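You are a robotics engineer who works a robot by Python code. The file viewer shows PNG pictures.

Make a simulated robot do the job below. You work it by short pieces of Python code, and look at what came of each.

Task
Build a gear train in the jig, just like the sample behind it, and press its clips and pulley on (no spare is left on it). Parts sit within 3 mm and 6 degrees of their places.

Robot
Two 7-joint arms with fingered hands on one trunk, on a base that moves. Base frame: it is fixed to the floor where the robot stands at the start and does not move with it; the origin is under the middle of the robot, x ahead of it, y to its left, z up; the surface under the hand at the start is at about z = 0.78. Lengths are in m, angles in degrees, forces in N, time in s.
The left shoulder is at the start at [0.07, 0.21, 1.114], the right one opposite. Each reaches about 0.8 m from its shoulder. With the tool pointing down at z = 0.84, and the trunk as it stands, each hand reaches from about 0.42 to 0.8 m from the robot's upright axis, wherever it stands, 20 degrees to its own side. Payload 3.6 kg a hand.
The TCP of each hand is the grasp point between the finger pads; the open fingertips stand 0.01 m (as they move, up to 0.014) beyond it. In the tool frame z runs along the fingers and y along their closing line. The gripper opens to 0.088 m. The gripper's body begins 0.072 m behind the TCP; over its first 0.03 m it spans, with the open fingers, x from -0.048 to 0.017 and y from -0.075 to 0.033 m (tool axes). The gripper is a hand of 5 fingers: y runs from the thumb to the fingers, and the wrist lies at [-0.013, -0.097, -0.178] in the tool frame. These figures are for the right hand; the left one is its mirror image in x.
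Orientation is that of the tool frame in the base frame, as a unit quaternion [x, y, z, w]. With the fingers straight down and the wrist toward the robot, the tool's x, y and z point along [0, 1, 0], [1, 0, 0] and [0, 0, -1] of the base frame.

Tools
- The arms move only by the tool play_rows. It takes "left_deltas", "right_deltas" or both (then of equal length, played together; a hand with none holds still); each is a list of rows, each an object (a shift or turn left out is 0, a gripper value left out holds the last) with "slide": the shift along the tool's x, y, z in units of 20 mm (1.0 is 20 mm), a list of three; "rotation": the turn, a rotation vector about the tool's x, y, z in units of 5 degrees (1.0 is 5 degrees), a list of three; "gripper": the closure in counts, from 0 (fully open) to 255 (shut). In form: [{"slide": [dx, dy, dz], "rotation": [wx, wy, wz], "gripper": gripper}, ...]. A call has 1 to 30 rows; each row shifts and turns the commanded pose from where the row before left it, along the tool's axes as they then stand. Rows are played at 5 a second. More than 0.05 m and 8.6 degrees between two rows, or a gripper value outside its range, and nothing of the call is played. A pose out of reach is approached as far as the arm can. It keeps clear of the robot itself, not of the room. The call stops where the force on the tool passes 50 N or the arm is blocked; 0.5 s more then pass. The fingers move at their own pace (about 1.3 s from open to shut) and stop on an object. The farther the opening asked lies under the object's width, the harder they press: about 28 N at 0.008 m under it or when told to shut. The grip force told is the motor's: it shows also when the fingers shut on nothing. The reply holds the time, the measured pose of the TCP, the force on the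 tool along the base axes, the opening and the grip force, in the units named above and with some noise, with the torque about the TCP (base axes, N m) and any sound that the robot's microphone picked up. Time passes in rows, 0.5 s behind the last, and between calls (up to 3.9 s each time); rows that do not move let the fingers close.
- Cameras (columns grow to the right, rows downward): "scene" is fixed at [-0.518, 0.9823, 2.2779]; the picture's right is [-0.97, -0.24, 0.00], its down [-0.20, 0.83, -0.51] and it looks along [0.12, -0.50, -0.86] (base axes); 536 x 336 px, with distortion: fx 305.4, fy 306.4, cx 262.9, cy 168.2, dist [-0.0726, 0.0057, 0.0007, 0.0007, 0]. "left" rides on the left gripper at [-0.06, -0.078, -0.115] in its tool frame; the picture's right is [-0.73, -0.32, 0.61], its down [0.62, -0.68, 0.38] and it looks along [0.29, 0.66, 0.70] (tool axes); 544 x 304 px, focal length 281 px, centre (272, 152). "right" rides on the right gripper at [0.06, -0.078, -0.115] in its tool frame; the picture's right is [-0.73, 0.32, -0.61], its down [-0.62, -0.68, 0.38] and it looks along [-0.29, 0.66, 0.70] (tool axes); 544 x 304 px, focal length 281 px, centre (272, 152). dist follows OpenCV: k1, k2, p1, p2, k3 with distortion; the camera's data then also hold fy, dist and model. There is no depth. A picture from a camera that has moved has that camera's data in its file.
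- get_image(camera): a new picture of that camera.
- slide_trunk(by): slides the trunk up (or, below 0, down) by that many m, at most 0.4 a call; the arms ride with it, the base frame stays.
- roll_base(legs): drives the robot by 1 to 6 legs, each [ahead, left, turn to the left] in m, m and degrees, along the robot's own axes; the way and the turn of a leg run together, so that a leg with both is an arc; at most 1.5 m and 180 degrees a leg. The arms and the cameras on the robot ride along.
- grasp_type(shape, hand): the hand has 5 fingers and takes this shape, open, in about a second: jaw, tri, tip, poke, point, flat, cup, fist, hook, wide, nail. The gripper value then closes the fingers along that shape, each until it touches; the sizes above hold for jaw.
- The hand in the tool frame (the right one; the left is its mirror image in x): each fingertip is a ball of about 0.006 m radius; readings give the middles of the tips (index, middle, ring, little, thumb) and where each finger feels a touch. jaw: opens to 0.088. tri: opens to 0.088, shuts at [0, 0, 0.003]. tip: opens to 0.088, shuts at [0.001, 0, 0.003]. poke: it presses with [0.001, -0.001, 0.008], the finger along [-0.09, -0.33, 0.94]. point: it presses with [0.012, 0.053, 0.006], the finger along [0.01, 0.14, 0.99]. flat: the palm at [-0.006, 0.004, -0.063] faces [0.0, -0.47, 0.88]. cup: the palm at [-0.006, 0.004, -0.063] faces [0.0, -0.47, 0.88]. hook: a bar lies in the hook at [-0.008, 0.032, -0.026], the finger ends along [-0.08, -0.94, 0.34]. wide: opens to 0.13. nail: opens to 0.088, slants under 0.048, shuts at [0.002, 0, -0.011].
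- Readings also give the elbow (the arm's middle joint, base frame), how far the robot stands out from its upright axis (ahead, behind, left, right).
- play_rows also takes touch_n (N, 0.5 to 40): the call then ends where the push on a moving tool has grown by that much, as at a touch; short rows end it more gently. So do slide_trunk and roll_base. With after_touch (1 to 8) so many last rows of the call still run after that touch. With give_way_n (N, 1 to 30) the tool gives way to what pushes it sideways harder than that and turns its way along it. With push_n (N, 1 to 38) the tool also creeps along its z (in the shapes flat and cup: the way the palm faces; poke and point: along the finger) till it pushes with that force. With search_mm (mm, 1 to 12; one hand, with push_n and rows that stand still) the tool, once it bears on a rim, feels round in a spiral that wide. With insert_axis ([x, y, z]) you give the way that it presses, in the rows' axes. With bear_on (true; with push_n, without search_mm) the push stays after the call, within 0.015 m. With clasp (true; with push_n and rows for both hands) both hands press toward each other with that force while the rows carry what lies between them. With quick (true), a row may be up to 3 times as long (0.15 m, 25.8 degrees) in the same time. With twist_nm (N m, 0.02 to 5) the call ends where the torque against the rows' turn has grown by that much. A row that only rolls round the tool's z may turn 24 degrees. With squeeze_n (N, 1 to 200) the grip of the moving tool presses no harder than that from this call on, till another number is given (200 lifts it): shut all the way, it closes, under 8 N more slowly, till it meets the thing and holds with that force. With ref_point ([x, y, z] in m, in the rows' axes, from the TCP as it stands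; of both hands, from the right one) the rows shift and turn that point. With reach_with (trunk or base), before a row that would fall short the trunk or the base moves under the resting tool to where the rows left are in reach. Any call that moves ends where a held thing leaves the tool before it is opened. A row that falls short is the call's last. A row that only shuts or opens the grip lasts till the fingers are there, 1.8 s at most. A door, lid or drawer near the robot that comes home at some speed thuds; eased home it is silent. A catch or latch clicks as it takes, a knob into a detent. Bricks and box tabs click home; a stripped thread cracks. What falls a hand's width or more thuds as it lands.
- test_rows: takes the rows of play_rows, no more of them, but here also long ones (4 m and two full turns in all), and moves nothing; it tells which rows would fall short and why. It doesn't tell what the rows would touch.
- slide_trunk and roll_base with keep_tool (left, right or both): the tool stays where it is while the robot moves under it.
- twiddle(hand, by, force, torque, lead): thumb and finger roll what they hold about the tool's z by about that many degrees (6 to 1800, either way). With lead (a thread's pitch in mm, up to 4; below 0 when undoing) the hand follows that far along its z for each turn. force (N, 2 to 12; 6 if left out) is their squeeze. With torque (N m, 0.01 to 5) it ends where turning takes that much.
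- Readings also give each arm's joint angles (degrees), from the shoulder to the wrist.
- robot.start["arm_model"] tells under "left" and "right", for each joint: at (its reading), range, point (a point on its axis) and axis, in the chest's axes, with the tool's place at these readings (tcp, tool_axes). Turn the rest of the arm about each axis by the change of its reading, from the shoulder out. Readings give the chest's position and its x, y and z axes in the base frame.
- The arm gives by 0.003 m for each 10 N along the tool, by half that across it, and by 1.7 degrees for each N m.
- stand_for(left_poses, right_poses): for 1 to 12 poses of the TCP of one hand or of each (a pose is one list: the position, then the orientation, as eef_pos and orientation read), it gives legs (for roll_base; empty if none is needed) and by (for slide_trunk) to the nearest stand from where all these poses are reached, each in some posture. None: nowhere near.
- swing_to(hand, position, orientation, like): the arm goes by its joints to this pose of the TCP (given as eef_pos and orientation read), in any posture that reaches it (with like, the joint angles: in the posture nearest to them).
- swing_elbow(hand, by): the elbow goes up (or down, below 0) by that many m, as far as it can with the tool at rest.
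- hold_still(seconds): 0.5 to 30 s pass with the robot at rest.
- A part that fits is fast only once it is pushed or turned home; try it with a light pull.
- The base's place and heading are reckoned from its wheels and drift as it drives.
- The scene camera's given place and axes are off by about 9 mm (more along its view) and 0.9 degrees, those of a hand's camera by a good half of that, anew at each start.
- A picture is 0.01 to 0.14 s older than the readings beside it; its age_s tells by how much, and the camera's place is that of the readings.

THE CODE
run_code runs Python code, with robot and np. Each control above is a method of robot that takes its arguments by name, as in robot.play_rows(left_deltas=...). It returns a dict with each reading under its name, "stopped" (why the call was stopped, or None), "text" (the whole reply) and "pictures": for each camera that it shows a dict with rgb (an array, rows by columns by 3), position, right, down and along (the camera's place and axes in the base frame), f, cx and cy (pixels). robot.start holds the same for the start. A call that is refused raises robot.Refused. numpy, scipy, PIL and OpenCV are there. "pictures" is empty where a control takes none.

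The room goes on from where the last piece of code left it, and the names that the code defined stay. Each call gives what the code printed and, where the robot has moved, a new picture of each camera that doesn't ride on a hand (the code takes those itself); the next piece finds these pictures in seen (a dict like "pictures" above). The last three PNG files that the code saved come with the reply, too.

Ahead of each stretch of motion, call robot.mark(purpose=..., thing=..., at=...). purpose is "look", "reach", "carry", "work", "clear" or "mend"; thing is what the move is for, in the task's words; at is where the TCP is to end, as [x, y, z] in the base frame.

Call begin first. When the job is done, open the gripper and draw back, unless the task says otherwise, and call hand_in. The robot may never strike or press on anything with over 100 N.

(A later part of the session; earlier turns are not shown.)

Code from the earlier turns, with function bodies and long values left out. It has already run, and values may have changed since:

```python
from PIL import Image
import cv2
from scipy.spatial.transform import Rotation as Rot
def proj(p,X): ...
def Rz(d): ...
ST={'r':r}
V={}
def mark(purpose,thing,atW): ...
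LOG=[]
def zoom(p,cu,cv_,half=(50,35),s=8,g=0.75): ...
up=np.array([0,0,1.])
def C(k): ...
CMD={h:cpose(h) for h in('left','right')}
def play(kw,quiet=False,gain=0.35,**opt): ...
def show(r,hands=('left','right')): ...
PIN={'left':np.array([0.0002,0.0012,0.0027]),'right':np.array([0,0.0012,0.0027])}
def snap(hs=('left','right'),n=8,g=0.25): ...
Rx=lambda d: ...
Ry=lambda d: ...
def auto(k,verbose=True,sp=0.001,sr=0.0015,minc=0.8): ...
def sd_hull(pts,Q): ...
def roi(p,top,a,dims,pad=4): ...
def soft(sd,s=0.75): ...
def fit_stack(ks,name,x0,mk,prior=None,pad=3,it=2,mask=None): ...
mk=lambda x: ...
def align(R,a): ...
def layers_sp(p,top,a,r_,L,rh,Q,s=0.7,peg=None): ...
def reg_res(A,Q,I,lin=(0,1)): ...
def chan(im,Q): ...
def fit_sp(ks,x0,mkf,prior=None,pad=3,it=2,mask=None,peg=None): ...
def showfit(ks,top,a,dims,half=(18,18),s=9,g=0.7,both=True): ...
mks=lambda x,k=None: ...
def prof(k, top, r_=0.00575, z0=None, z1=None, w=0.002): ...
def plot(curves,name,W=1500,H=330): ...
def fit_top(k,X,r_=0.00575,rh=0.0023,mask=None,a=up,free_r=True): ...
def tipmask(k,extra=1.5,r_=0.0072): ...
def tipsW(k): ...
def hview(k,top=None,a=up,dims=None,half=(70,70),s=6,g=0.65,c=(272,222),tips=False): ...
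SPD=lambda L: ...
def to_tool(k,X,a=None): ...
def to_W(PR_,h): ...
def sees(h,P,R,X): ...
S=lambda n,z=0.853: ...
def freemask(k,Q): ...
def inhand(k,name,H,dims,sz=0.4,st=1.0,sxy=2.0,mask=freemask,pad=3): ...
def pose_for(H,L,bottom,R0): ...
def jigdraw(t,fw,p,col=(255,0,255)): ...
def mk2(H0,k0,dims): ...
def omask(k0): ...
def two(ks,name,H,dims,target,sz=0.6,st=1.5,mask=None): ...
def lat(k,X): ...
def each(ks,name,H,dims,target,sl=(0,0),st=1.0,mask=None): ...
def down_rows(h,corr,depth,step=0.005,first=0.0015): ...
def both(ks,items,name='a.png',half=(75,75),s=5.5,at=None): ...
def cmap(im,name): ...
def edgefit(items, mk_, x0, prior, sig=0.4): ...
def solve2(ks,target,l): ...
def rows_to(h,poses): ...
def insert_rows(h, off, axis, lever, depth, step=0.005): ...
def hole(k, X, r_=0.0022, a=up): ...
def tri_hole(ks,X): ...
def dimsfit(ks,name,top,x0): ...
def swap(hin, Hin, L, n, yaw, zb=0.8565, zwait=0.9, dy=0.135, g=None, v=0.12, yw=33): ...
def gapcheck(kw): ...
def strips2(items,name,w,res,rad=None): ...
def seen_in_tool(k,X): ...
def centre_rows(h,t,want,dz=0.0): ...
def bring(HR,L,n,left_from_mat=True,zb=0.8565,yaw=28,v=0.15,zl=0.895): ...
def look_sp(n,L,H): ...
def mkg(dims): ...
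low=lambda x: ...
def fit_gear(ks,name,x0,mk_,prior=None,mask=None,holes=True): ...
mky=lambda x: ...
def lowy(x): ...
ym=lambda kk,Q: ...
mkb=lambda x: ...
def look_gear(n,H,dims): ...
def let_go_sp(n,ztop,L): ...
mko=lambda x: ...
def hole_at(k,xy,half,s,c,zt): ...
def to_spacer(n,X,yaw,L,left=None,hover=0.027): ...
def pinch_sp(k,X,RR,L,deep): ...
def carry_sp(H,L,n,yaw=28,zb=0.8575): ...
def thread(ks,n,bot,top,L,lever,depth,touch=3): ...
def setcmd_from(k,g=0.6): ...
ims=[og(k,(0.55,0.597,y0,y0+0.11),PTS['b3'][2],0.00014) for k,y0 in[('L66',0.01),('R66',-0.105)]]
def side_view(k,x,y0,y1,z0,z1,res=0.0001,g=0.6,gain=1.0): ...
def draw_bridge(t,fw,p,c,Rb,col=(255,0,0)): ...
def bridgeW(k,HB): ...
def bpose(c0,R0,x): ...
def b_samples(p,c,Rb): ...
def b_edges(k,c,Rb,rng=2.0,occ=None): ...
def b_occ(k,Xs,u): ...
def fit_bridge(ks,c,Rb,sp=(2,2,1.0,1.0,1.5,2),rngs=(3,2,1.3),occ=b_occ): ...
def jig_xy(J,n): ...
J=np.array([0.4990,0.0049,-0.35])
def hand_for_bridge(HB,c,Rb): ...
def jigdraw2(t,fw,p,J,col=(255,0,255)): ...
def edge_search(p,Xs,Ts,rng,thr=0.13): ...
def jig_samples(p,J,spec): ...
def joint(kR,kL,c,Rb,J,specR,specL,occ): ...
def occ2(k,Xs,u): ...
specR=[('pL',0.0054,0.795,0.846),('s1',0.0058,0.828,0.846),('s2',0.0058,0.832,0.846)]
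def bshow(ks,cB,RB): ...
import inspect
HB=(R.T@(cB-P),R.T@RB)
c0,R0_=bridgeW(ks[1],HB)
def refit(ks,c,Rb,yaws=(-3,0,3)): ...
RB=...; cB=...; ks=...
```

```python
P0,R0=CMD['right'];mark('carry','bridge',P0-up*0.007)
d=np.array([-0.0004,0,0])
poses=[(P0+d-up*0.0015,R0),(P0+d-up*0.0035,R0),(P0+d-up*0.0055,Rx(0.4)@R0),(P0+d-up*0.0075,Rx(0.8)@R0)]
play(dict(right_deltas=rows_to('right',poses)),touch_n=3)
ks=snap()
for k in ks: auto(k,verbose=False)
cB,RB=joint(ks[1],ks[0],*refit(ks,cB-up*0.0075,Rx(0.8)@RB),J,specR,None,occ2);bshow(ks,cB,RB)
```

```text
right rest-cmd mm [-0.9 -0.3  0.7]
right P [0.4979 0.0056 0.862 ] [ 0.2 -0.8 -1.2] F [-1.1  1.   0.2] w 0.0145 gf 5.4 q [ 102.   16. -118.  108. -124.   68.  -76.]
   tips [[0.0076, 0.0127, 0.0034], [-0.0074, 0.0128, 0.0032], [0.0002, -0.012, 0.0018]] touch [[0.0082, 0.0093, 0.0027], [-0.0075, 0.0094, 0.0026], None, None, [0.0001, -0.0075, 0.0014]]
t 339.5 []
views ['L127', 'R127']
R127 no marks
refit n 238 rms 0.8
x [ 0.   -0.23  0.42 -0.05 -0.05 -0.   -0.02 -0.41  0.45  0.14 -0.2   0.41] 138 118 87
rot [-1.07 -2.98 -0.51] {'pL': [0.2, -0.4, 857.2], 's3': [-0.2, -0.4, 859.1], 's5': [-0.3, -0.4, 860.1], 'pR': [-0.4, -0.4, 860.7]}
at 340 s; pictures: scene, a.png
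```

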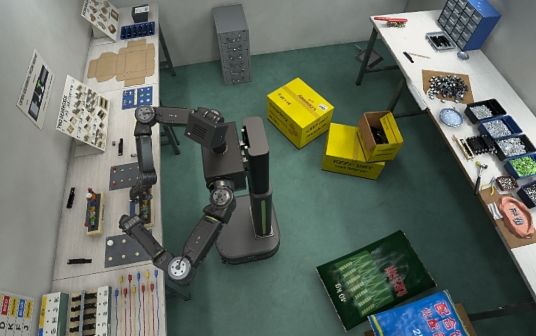

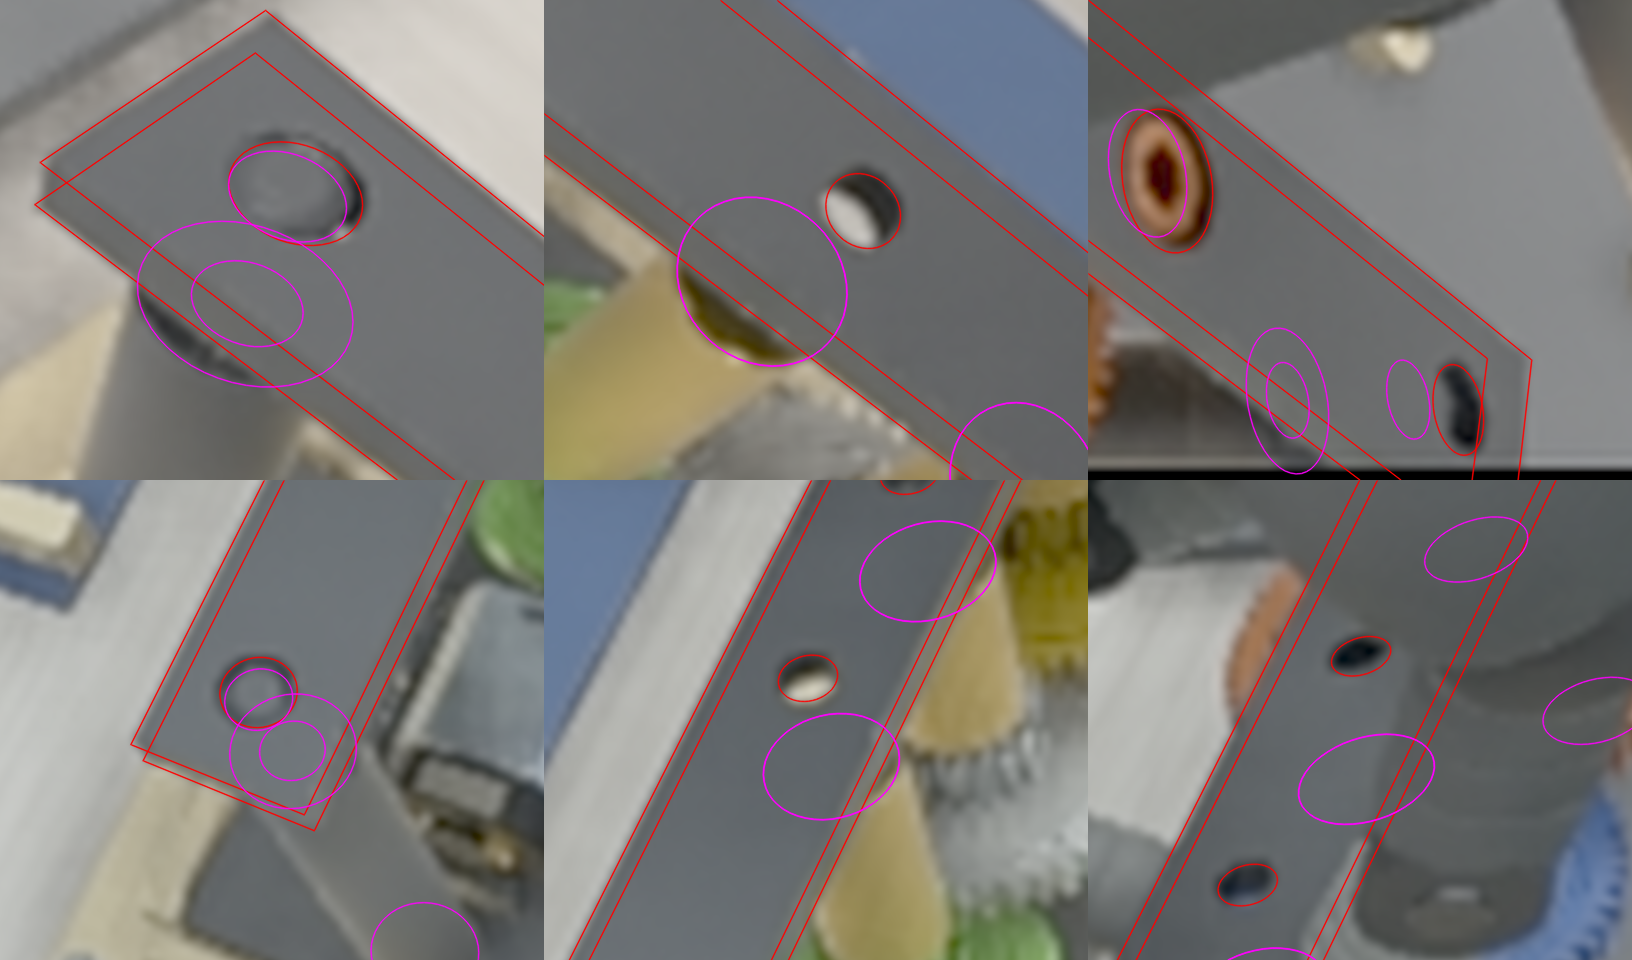

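```python
P0,R0=CMD['right'];mark('carry','bridge',P0-up*0.0105)
d=np.array([0.0002,0.0003,0]);Q=Ry(1.5)@Rx(0.7)
poses=[(P0+d-up*0.002,Ry(0.75)@Rx(0.35)@R0),(P0+d-up*0.004,Q@R0),(P0+d-up*0.006,Q@R0),(P0+d-up*0.008,Q@R0),(P0+d-up*0.0095,Q@R0),(P0+d-up*0.011,Q@R0)]
play(dict(right_deltas=rows_to('right',poses)),touch_n=3)
ks=snap()
for k in ks: auto(k,verbose=False)
cB,RB=joint(ks[1],ks[0],*refit(ks,np.r_[J[:2],ST['r']['right_eef_pos'][2]+0.002],Rz(J[2]),yaws=(0,)),J,specR,None,occ2);bshow(ks,cB,RB)
```

```text
right rest-cmd mm [-0.3  0.1  1.5]
right P [0.4984 0.0062 0.8521] [-0.1 -0.1 -2.7] F [ 0.3 -1.6  3.2] w 0.0148 gf 4.4 q [ 101.   16. -118.  106. -124.   67.  -76.]
   tips [[0.0076, 0.0127, 0.0034], [-0.0075, 0.0133, 0.0029], [0.0002, -0.012, 0.0018]] touch [[0.0082, 0.0088, 0.0016], [-0.0064, 0.0089, 0.0018], None, None, [0.0003, -0.0071, 0.0024]]
t 341.2 []
views ['L128', 'R128']
R128 no marks
refit n 222 rms 0.86
x [ 0.13  0.11  0.54  0.3  -0.97  0.18  0.47  0.26  0.31  0.74 -0.29 -0.88] 127 100 68
rot [-0.21 -1.37 -0.19] {'pL': [0.1, 0.3, 849.5], 's3': [0.3, 0.3, 849.9], 's5': [0.5, 0.3, 850.1], 'pR': [0.6, 0.3, 850.2]}
at 341 s; pictures: scene, a.png
```

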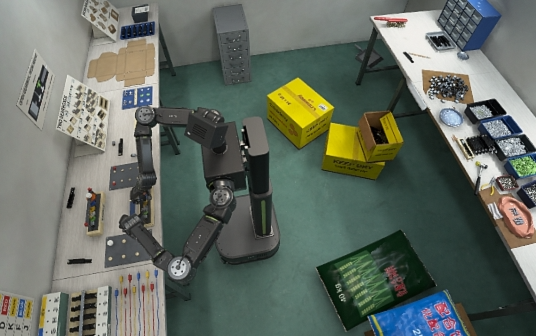

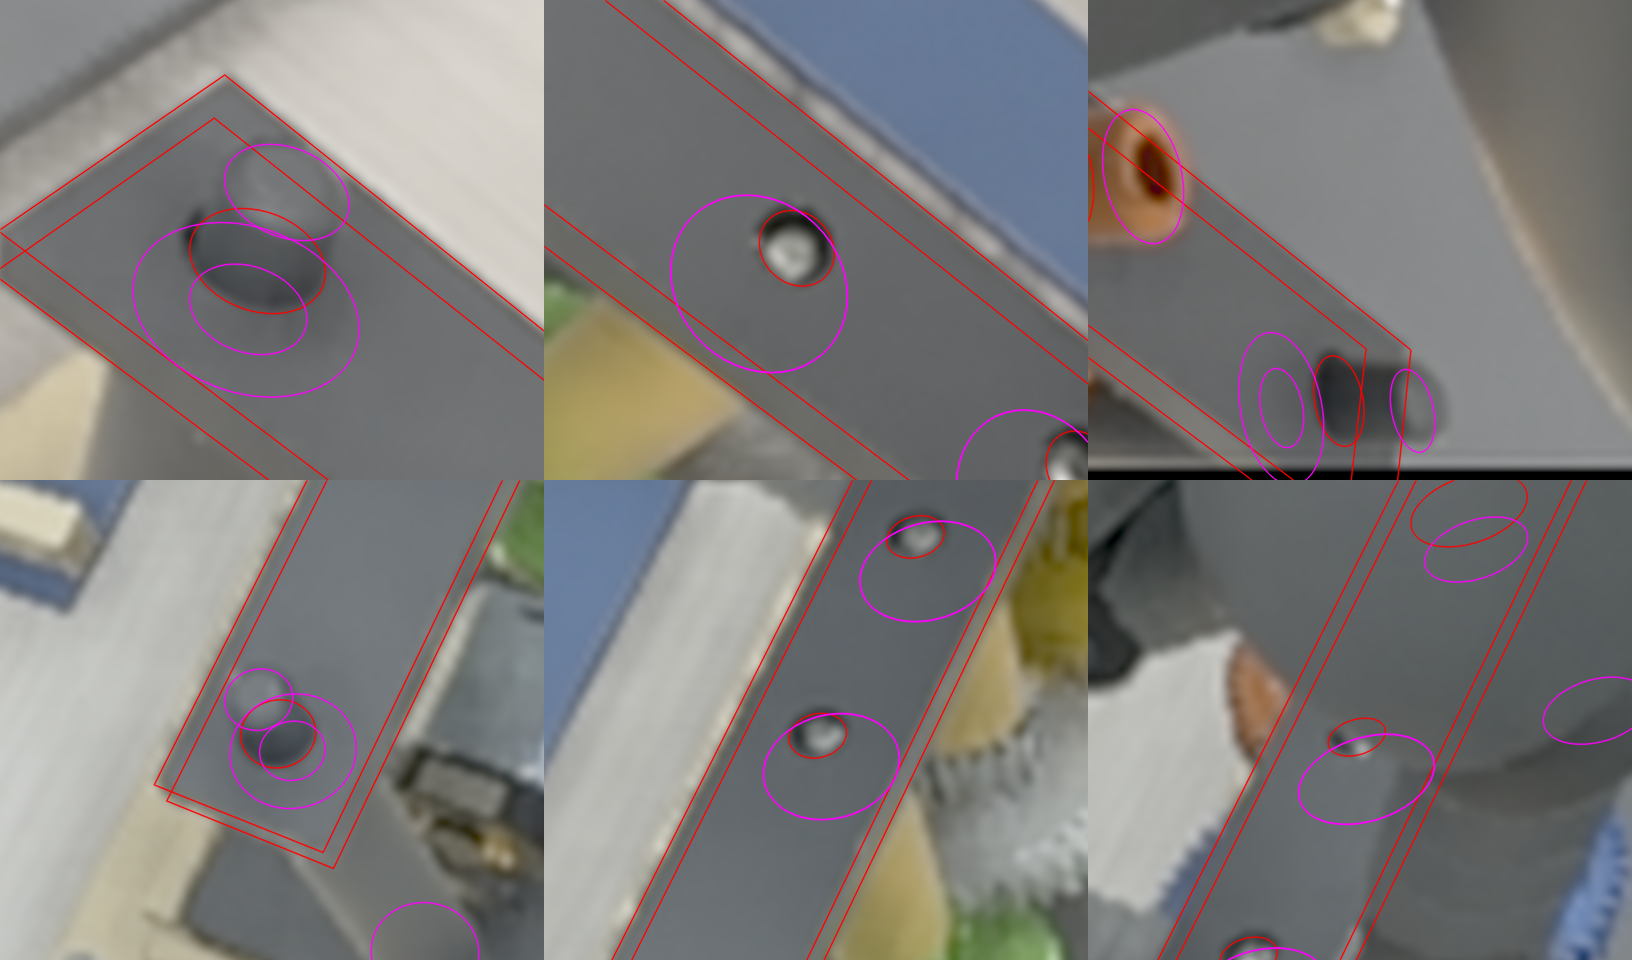

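```python
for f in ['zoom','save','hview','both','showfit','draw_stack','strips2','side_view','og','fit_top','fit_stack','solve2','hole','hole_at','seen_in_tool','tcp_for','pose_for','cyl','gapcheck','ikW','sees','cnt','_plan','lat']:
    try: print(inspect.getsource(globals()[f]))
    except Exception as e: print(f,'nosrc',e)
print(cmap.keys())
ims=[]
for X in([0.675,-0.16,0.792],[0.678,-0.265,0.792]):
    row=[]
    for k in['R63','R64','R107','R109']:
        p=C(k);u=proj(p,np.array(X));print(k,X,np.round(u),np.round(np.linalg.norm(p['position']-X),3))
        t,fw,bw=zoom(p,u[0],u[1],(30,30),8,0.7);row.append(t)
    ims.append(np.hstack(row))
Image.fromarray(np.vstack(ims)).save('a.png')
```

```text
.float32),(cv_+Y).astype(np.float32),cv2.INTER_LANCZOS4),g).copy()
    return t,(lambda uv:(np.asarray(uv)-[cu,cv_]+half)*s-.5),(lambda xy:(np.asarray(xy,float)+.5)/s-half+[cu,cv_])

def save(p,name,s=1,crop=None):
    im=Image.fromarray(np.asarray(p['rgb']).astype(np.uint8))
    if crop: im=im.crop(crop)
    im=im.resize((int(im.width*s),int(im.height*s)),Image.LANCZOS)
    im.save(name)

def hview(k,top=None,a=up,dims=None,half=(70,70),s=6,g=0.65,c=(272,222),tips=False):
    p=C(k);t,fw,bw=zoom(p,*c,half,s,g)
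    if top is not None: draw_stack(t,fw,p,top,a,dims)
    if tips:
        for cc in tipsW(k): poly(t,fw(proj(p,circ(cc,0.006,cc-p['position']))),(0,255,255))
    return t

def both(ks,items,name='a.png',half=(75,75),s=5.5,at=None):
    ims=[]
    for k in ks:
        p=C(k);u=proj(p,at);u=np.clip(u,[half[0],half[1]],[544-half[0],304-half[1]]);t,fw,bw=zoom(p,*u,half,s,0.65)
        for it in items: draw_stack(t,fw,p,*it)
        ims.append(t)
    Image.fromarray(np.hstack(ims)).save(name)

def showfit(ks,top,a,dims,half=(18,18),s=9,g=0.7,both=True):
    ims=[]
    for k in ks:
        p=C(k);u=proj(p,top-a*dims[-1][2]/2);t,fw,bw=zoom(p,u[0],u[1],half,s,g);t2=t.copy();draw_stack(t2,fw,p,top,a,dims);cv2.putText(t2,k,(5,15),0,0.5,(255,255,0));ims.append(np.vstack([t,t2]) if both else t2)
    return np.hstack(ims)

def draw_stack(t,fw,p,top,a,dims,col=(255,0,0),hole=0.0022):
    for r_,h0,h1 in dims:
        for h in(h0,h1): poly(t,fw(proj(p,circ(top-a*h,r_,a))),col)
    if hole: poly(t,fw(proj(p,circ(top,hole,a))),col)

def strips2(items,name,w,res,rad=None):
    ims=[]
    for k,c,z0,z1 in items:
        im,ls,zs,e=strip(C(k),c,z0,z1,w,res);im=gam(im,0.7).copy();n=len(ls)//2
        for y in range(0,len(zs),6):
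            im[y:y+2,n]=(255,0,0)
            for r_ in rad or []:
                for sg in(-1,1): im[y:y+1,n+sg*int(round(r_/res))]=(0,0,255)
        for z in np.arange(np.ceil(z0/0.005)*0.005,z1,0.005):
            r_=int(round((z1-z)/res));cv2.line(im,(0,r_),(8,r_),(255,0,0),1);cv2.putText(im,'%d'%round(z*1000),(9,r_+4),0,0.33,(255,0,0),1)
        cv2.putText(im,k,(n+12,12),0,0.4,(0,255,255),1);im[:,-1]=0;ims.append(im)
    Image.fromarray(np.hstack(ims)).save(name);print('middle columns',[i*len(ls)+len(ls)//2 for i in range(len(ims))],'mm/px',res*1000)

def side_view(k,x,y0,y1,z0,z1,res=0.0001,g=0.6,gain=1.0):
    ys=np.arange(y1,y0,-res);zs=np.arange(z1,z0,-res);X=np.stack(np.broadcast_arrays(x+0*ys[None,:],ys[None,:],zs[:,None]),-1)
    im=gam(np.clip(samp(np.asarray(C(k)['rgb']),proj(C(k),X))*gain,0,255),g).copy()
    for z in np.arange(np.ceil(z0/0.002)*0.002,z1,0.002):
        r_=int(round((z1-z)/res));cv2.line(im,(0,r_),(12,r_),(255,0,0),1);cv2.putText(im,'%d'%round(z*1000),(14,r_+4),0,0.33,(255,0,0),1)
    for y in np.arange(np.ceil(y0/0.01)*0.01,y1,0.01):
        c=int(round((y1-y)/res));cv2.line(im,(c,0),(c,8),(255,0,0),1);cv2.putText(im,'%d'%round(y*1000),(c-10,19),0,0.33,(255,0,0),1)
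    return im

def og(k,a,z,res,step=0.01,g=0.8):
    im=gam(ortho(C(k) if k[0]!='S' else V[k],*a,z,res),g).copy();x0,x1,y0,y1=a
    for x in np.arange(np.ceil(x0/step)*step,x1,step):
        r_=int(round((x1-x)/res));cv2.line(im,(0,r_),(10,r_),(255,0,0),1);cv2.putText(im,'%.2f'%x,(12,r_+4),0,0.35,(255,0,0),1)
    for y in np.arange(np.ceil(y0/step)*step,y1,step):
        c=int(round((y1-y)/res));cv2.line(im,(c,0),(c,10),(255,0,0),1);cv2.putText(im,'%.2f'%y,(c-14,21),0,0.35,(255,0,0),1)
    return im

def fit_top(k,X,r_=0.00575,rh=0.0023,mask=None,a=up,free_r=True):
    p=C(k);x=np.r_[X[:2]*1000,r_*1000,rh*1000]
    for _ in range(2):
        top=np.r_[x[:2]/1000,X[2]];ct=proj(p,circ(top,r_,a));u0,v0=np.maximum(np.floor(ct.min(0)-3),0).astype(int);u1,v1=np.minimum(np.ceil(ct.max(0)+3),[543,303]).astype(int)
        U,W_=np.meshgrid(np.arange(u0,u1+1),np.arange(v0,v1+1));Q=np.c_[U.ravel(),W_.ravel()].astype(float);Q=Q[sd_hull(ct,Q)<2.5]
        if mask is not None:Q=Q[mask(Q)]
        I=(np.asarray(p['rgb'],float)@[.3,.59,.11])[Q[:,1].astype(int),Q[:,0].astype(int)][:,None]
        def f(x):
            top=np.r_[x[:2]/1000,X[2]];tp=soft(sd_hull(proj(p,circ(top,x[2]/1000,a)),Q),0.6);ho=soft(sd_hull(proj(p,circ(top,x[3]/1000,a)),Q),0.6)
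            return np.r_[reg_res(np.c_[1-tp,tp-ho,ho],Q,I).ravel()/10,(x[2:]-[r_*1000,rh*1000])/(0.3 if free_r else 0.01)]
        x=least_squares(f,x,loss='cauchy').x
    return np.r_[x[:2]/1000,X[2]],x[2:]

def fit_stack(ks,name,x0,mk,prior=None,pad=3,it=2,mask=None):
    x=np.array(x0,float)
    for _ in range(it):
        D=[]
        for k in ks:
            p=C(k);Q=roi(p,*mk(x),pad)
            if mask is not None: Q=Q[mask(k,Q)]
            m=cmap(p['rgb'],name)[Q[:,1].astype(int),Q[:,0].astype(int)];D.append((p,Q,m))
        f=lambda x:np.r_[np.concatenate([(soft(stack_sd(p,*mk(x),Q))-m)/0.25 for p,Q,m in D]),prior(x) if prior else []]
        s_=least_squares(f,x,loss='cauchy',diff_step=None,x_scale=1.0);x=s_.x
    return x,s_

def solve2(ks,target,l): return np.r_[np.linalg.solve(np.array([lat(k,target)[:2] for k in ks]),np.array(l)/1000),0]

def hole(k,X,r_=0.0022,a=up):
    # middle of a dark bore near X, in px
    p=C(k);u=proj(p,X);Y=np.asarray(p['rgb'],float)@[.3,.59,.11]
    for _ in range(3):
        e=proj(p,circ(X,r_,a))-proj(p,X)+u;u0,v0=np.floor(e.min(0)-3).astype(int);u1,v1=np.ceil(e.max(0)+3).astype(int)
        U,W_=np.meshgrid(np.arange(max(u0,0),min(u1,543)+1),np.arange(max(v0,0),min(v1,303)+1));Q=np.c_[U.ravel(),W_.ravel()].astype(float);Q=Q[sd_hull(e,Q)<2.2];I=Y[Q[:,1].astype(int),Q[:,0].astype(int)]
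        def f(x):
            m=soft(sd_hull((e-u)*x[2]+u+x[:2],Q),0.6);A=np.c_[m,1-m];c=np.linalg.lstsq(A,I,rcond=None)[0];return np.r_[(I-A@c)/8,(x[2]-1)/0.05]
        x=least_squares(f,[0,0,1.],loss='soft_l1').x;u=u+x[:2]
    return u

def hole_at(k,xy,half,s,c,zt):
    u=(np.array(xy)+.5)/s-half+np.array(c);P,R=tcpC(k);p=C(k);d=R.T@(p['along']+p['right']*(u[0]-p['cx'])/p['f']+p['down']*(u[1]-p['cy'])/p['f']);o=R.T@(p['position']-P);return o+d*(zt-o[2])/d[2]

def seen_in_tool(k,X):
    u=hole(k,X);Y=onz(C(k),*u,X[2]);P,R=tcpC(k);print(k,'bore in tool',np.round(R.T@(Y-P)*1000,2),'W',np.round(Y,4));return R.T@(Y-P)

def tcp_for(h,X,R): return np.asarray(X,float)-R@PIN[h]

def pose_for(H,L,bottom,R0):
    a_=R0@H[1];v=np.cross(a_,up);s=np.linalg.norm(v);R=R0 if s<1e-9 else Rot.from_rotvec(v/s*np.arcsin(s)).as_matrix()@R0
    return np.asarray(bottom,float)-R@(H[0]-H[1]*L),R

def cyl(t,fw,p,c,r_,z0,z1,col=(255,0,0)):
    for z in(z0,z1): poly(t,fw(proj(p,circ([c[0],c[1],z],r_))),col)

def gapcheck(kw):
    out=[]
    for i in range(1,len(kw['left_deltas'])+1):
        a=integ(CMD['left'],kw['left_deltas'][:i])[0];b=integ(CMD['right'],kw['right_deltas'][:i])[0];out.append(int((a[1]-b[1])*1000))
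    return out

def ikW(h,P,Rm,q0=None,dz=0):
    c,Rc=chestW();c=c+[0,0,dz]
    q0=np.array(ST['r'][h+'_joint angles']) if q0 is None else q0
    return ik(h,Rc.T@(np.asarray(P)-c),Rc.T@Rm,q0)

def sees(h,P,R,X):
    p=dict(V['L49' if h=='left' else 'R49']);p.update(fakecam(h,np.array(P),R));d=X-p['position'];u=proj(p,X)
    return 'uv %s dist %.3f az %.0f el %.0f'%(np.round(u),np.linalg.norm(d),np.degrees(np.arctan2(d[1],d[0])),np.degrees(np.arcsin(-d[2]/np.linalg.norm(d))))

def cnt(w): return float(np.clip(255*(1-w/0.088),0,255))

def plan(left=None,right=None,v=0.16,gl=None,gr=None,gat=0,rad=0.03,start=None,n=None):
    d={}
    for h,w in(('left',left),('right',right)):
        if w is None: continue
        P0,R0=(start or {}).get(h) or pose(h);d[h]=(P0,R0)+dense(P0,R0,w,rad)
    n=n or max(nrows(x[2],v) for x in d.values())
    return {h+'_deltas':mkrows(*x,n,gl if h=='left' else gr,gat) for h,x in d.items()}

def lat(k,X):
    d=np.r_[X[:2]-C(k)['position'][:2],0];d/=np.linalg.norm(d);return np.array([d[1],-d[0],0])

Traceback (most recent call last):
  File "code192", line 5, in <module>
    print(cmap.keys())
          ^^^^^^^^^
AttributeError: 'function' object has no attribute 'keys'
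at 341 s; pictures: none, as the robot has not moved
```

```python
print(PIN)
ims=[]
for X in([0.675,-0.16,0.792],[0.678,-0.265,0.792]):
    row=[]
    for k in['R63','R64','R107','R109']:
        p=C(k);u=proj(p,np.array(X));print(k,X,np.round(u),np.round(np.linalg.norm(p['position']-X),3),np.round(p['position'],3))
        t,fw,bw=zoom(p,u[0],u[1],(30,30),8,0.7);row.append(t)
    ims.append(np.hstack(row))
Image.fromarray(np.vstack(ims)).save('a.png')
```

```text
{'left': array([0.    , 0.    , 0.0027]), 'right': array([0.    , 0.0012, 0.0027])}
R63 [0.675, -0.16, 0.792] [172. 163.] 0.18 [ 0.587 -0.169  0.948]
R64 [0.675, -0.16, 0.792] [192. 139.] 0.151 [ 0.588 -0.17   0.915]
R107 [0.675, -0.16, 0.792] [94. 74.] 0.194 [ 0.56  -0.179  0.948]
R109 [0.675, -0.16, 0.792] [98. 49.] 0.166 [ 0.567 -0.172  0.917]
R63 [0.678, -0.265, 0.792] [285. 278.] 0.205 [ 0.587 -0.169  0.948]
R64 [0.678, -0.265, 0.792] [320. 274.] 0.18 [ 0.588 -0.17   0.915]
R107 [0.678, -0.265, 0.792] [248. 144.] 0.213 [ 0.56  -0.179  0.948]
R109 [0.678, -0.265, 0.792] [272. 126.] 0.191 [ 0.567 -0.172  0.917]
at 341 s; pictures: a.png
```

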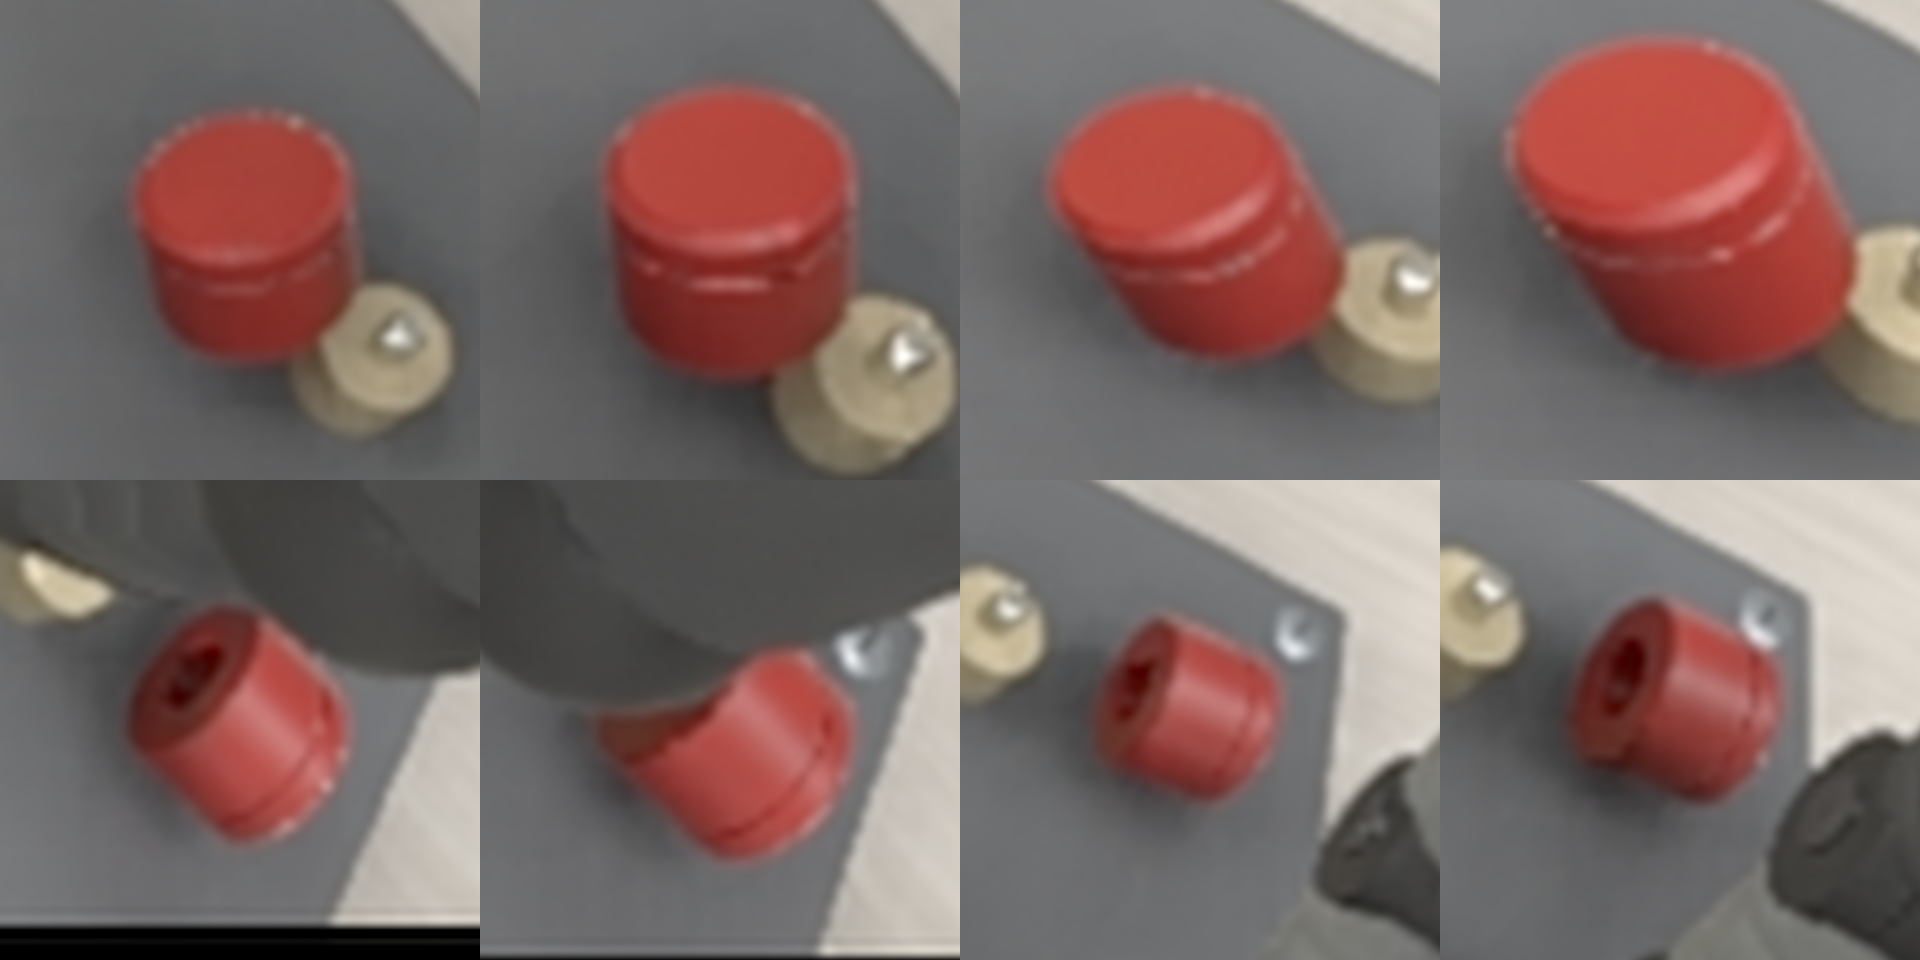

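```python
def mk1(x): return np.array([x[0],x[1],785.7+x[3]])/1000,up,[(x[2]/1000-0.0008,0,0.0008),(x[2]/1000,0.0008,x[3]/1000)]
ks1=['R63','R64','R107','R109']
x1,s_=fit_stack(ks1,'red',[675,-160,7.5,13],mk1,it=3);print(x1)
a=showfit(ks1,*mk1(x1),half=(24,24),s=8,both=False)
def mk2(x):
    a=np.array([np.sin(np.radians(x[4])),-np.cos(np.radians(x[4])),0]);c=np.array([x[0],x[1],785.7+x[2]])/1000
    return c+a*x[3]/2000,a,[(x[2]/1000-0.0008,0,0.0008),(x[2]/1000,0.0008,x[3]/1000)]
ks2=['R63','R107','R109']
x2,s_=fit_stack(ks2,'red',[678,-265,7.5,13,0],mk2,it=3);print(x2)
b=showfit(ks2+['R64'],*mk2(x2),half=(24,24),s=8,both=False)
Image.fromarray(np.vstack([a,b])).save('a.png')
```

```text
[ 679.5806 -159.5911    9.222     6.3302]
[ 677.4276 -263.6397    7.6718   11.1612    3.3142]
at 341 s; pictures: a.png
```

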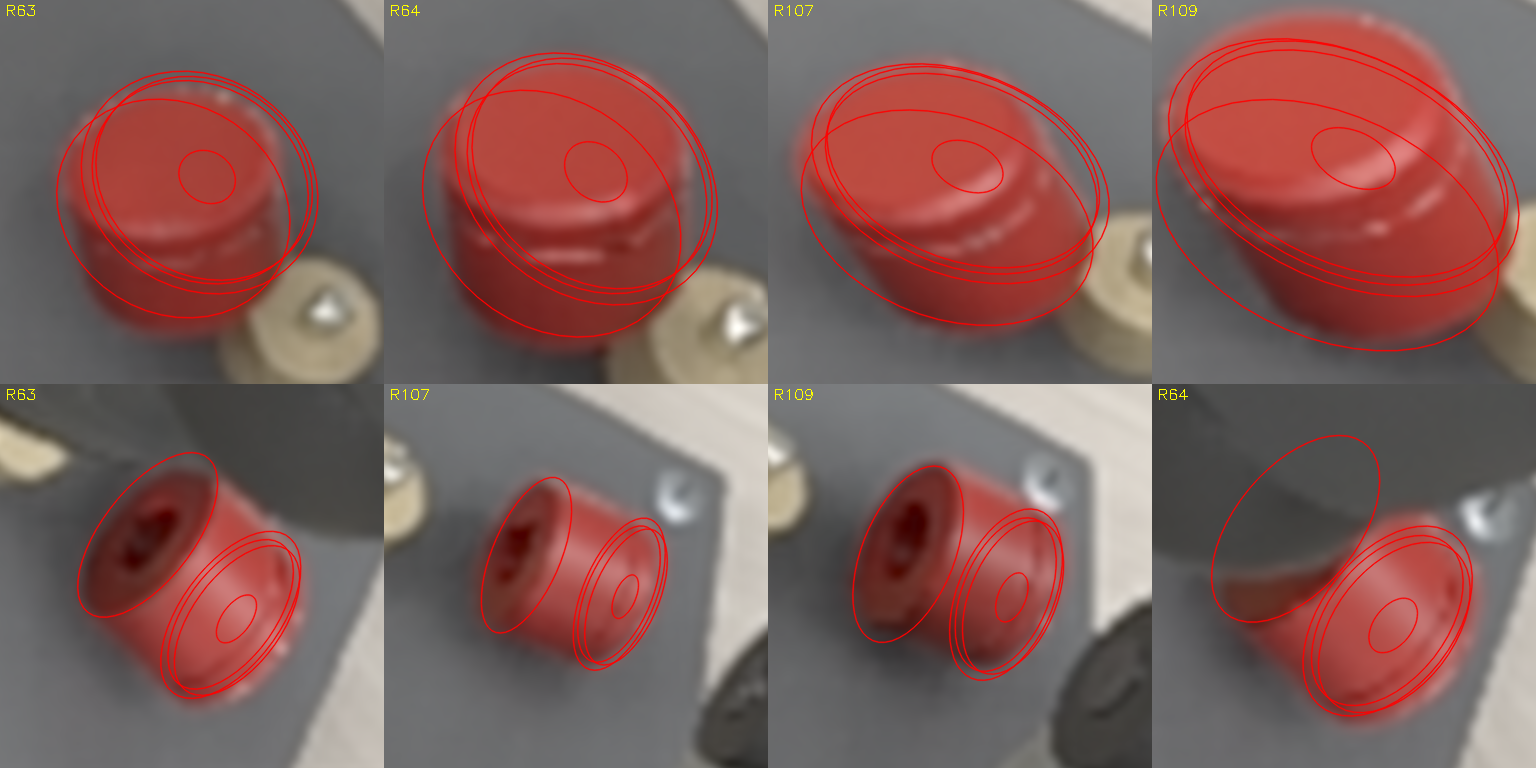

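```python
def mkf(x,r_=None,h=None):
    a=Rot.from_rotvec(np.radians([x[3],x[4],0])).as_matrix()@up;r_=(x[5] if r_ is None else r_)/1000;h=(x[6] if h is None else h)/1000
    return np.array(x[:3])/1000+a*h/2,a,[(r_-0.0008,0,0.0008),(r_,0.0008,h)]
x1,s_=fit_stack(ks1,'red',[676,-160,795,-30,0,7.5,12],mkf,it=4);print(x1,mkf(x1)[1])
a=showfit(ks1,*mkf(x1),half=(24,24),s=8,both=False)
rows=[]
cand=[]
for k in V:
    try: p=C(k) if k[0]!='S' else V[k]
    except Exception as e: continue
    X=np.array([[0.676,-0.165,0.795],[0.678,-0.255,0.795]])
    if ((X-p['position'])@p['along']).min()<0.03: continue
    u=proj(p,X);H_,W_=p['rgb'].shape[:2]
    ok=(u[:,0]>5)&(u[:,0]<W_-5)&(u[:,1]>5)&(u[:,1]<H_-5)
    if ok.any(): cand.append((k,ok.tolist(),round(float(np.linalg.norm(X[0]-p['position'])),2)))
print(cand[:25])
ims=[]
for j,X in enumerate([[0.676,-0.165,0.795],[0.678,-0.255,0.795]]):
    row=[]
    for k,ok,d in [c for c in cand if c[1][j] and c[2]<0.7][:8]:
        p=C(k);u=proj(p,np.array(X));hf=0.03*281/d;t,_,_=zoom(p,u[0],u[1],(hf,hf),96/hf,0.7);t=cv2.resize(t,(192,192));cv2.putText(t,k,(5,15),0,0.5,(255,255,0));row.append(t)
    ims.append(np.hstack(row))
Image.fromarray(np.vstack([a]+ims)).save('a.png')
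```

```text
[ 671.2061 -160.5319  799.4266  -27.4874   -9.4499    7.2467   11.8535] [-0.1579  0.4594  0.8741]
[('L0', [True, True], 0.42), ('R1', [True, False], 0.57), ('S0', [True, True], 1.89), ('S1', [True, True], 1.89), ('R1t', [True, False], 0.57), ('R3', [True, False], 0.32), ('R4', [True, False], 0.24), ('R5', [True, False], 0.24), ('R6', [True, True], 0.34), ('R7', [True, True], 0.33), ('R8', [True, True], 0.33), ('R9', [True, True], 0.33), ('R10', [True, True], 0.35), ('R11', [True, True], 0.32), ('R12', [True, True], 0.32), ('R13', [True, True], 0.34), ('R14', [True, True], 0.33), ('R15', [True, True], 0.33), ('R16', [True, True], 0.33), ('R17', [True, True], 0.28), ('L19', [True, True], 0.54), ('L29', [True, True], 0.47), ('L30', [True, True], 0.47), ('L31', [True, True], 0.47), ('L32', [True, True], 0.49)]
at 341 s; pictures: a.png
```

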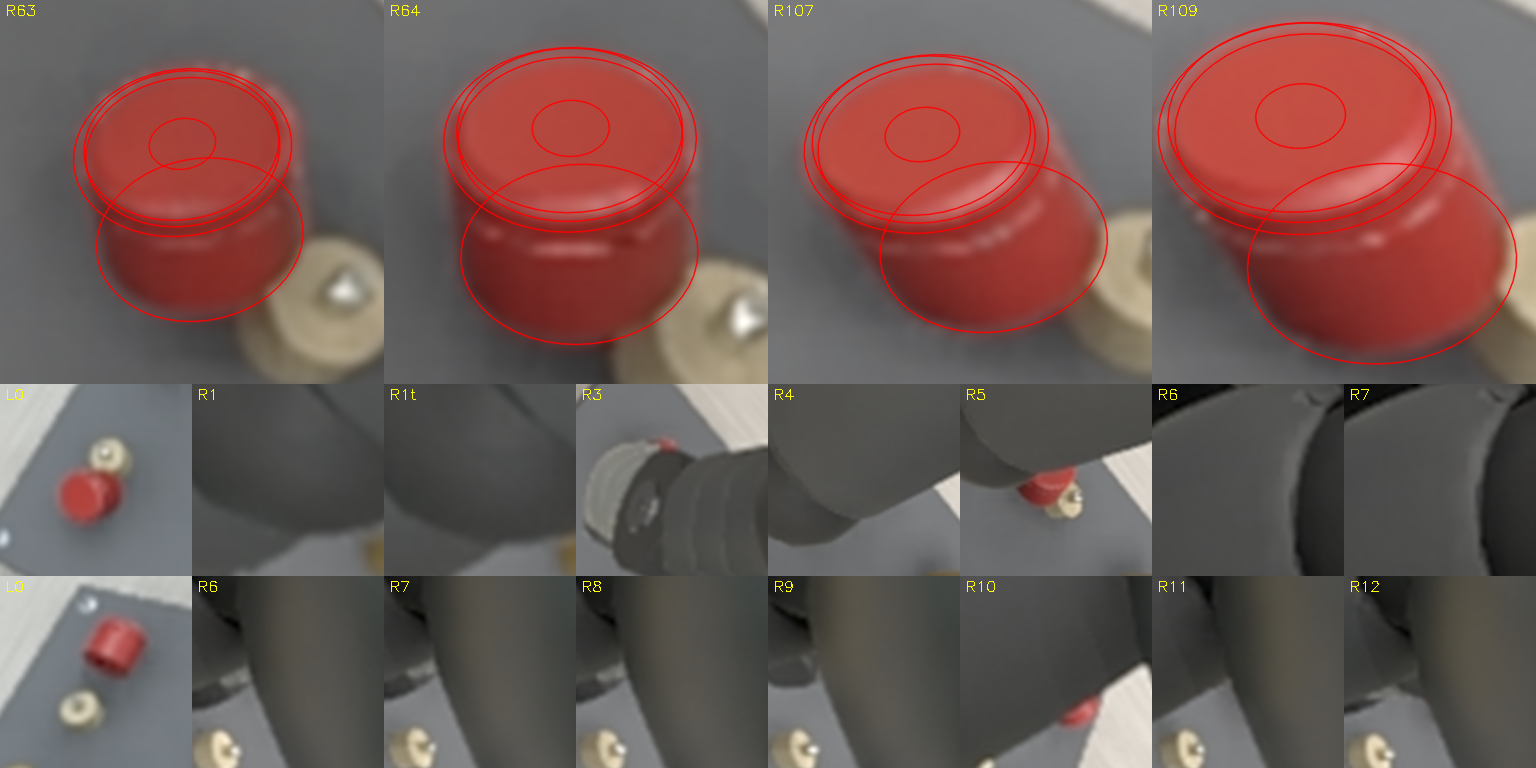

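```python
def mkm(x,r_=7.1,h=12.0):
    a=Rot.from_rotvec(np.radians([x[2],x[3],0])).as_matrix()@up;th=np.arccos(a[2]);z=785.7+r_*np.sin(th)+h/2*np.cos(th)
    return np.array([x[0],x[1],z])/1000+a*h/2000,a,[(r_/1000-0.0008,0,0.0008),(r_/1000,0.0008,h/1000)]
x1,s_=fit_stack(ks1,'red',[676,-160,-27,-5,7.1,12],lambda x:mkm(x,x[4],x[5]),it=4);print(x1,mkm(x1,*x1[4:]))
a=showfit(ks1+['L0'],*mkm(x1,*x1[4:]),half=(24,24),s=8,both=False)
for k in ks1:
    xx,_=fit_stack([k],'red',x1,lambda x:mkm(x,x[4],x[5]),it=3);print(k,np.round(xx,1))
for k in ['R107','R109']:
    xx,_=fit_stack([k],'red',x2,mk2,it=3);print(k,np.round(xx,1))
x2,_=fit_stack(['R107','R109'],'red',x2,mk2,it=3);print(x2)
b=showfit(['R63','R107','R109','R64','L0'],*mk2(x2),half=(24,24),s=8,both=False)
Image.fromarray(np.vstack([a,b])).save('a.png')
print(robot.start['arm_model']['right'].keys() if hasattr(robot.start['arm_model']['right'],'keys') else '')
print(robot.start['arm_model'])
```

```text
[ 674.0078 -160.4217  -17.2595  -18.6864    7.4935   13.9783] (array([ 0.6718, -0.1584,  0.8015]), array([-0.3155,  0.2914,  0.9031]), [(np.float64(0.006693535477003595), 0, 0.0008), (np.float64(0.007493535477003595), 0.0008, np.float64(0.013978283680057026))])
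R63 [ 674.1 -160.4  -20.7  -13.8    7.5   13.4]
R64 [ 674.3 -160.3  -23.6  -12.5    7.5   12.7]
R107 [ 674.5 -160.   -26.5  -11.     7.5   12.2]
R109 [ 675.7 -160.   -25.8  -12.4    7.6   12. ]
R107 [ 677.3 -263.2    7.5   11.5    4.1]
R109 [ 678.8 -264.1    7.3   11.9    1.6]
[ 677.9692 -263.5323    7.4676   11.4743    2.1589]
dict_keys(['at', 'range', 'point', 'axis', 'slides', 'tcp', 'tool_axes'])
{'left': {'at': [-63.42, 69.02, 91.34, 126.23, 88.02, -80.97, 15.39], 'range': [[-66.0, 170.0], [-23.0, 147.0], [-147.0, 147.0], [2.0, 144.0], [-164.0, 164.0], [-81.0, 81.0], [-172.0, 172.0]], 'point': [[0.0678, 0.1401, 0.0006], [0.0678, 0.2081, 0.0007], [0.0383, 0.294, -0.0139], [-0.0064, 0.505, -0.0352], [0.0798, 0.5084, 0.0105], [0.2487, 0.4562, 0.0996], [0.282, 0.4562, 0.0557]], 'axis': [[0.0, -1.0, -0.002], [0.4492, 0.0018, -0.8934], [0.3199, -0.934, 0.159], [0.4686, 0.0101, -0.8834], [-0.8533, 0.264, -0.4496], [-0.2123, -0.9635, -0.1628], [-0.6042, -0.0015, 0.7968]], 'slides': [False, False, False, False, False, False, False], 'tcp': [0.3461, 0.4439, -0.078], 'tool_axes': [[0.0009, 1.0, 0.0026], [1.0, -0.0009, 0.003], [0.003, 0.0026, -1.0]]}, 'right': {'at': [116.65, -1.15, -96.39, 71.16, -97.95, 80.83, -106.44], 'range': [[-66.0, 170.0], [-23.0, 147.0], [-147.0, 147.0], [2.0, 144.0], [-164.0, 164.0], [-81.0, 81.0], [-172.0, 172.0]], 'point': [[0.0678, -0.1446, 0.0], [0.0678, -0.2125, -0.0001], [0.1499, -0.2108, 0.0413], [0.3426, -0.1777, 0.1349], [0.3966, -0.0983, 0.1525], [0.4597, 0.0892, 0.1613], [0.4929, 0.0893, 0.1175]], 'axis': [[0.0, -1.0, -0.002], [0.4503, 0.0018, -0.8929], [0.8927, 0.0191, 0.4502], [-0.4495, 0.1094, 0.8866], [0.3188, 0.9467, 0.0448], [-0.7643, 0.2848, -0.5786], [0.6042, 0.0026, -0.7968]], 'slides': [False, False, False, False, False, False, False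], 'tcp': [0.5571, 0.1023, -0.0162], 'tool_axes': [[-0.0001, 1.0, 0.0031], [1.0, 0.0001, 0.003], [0.003, 0.0031, -1.0]]}}
at 341 s; pictures: a.png
```

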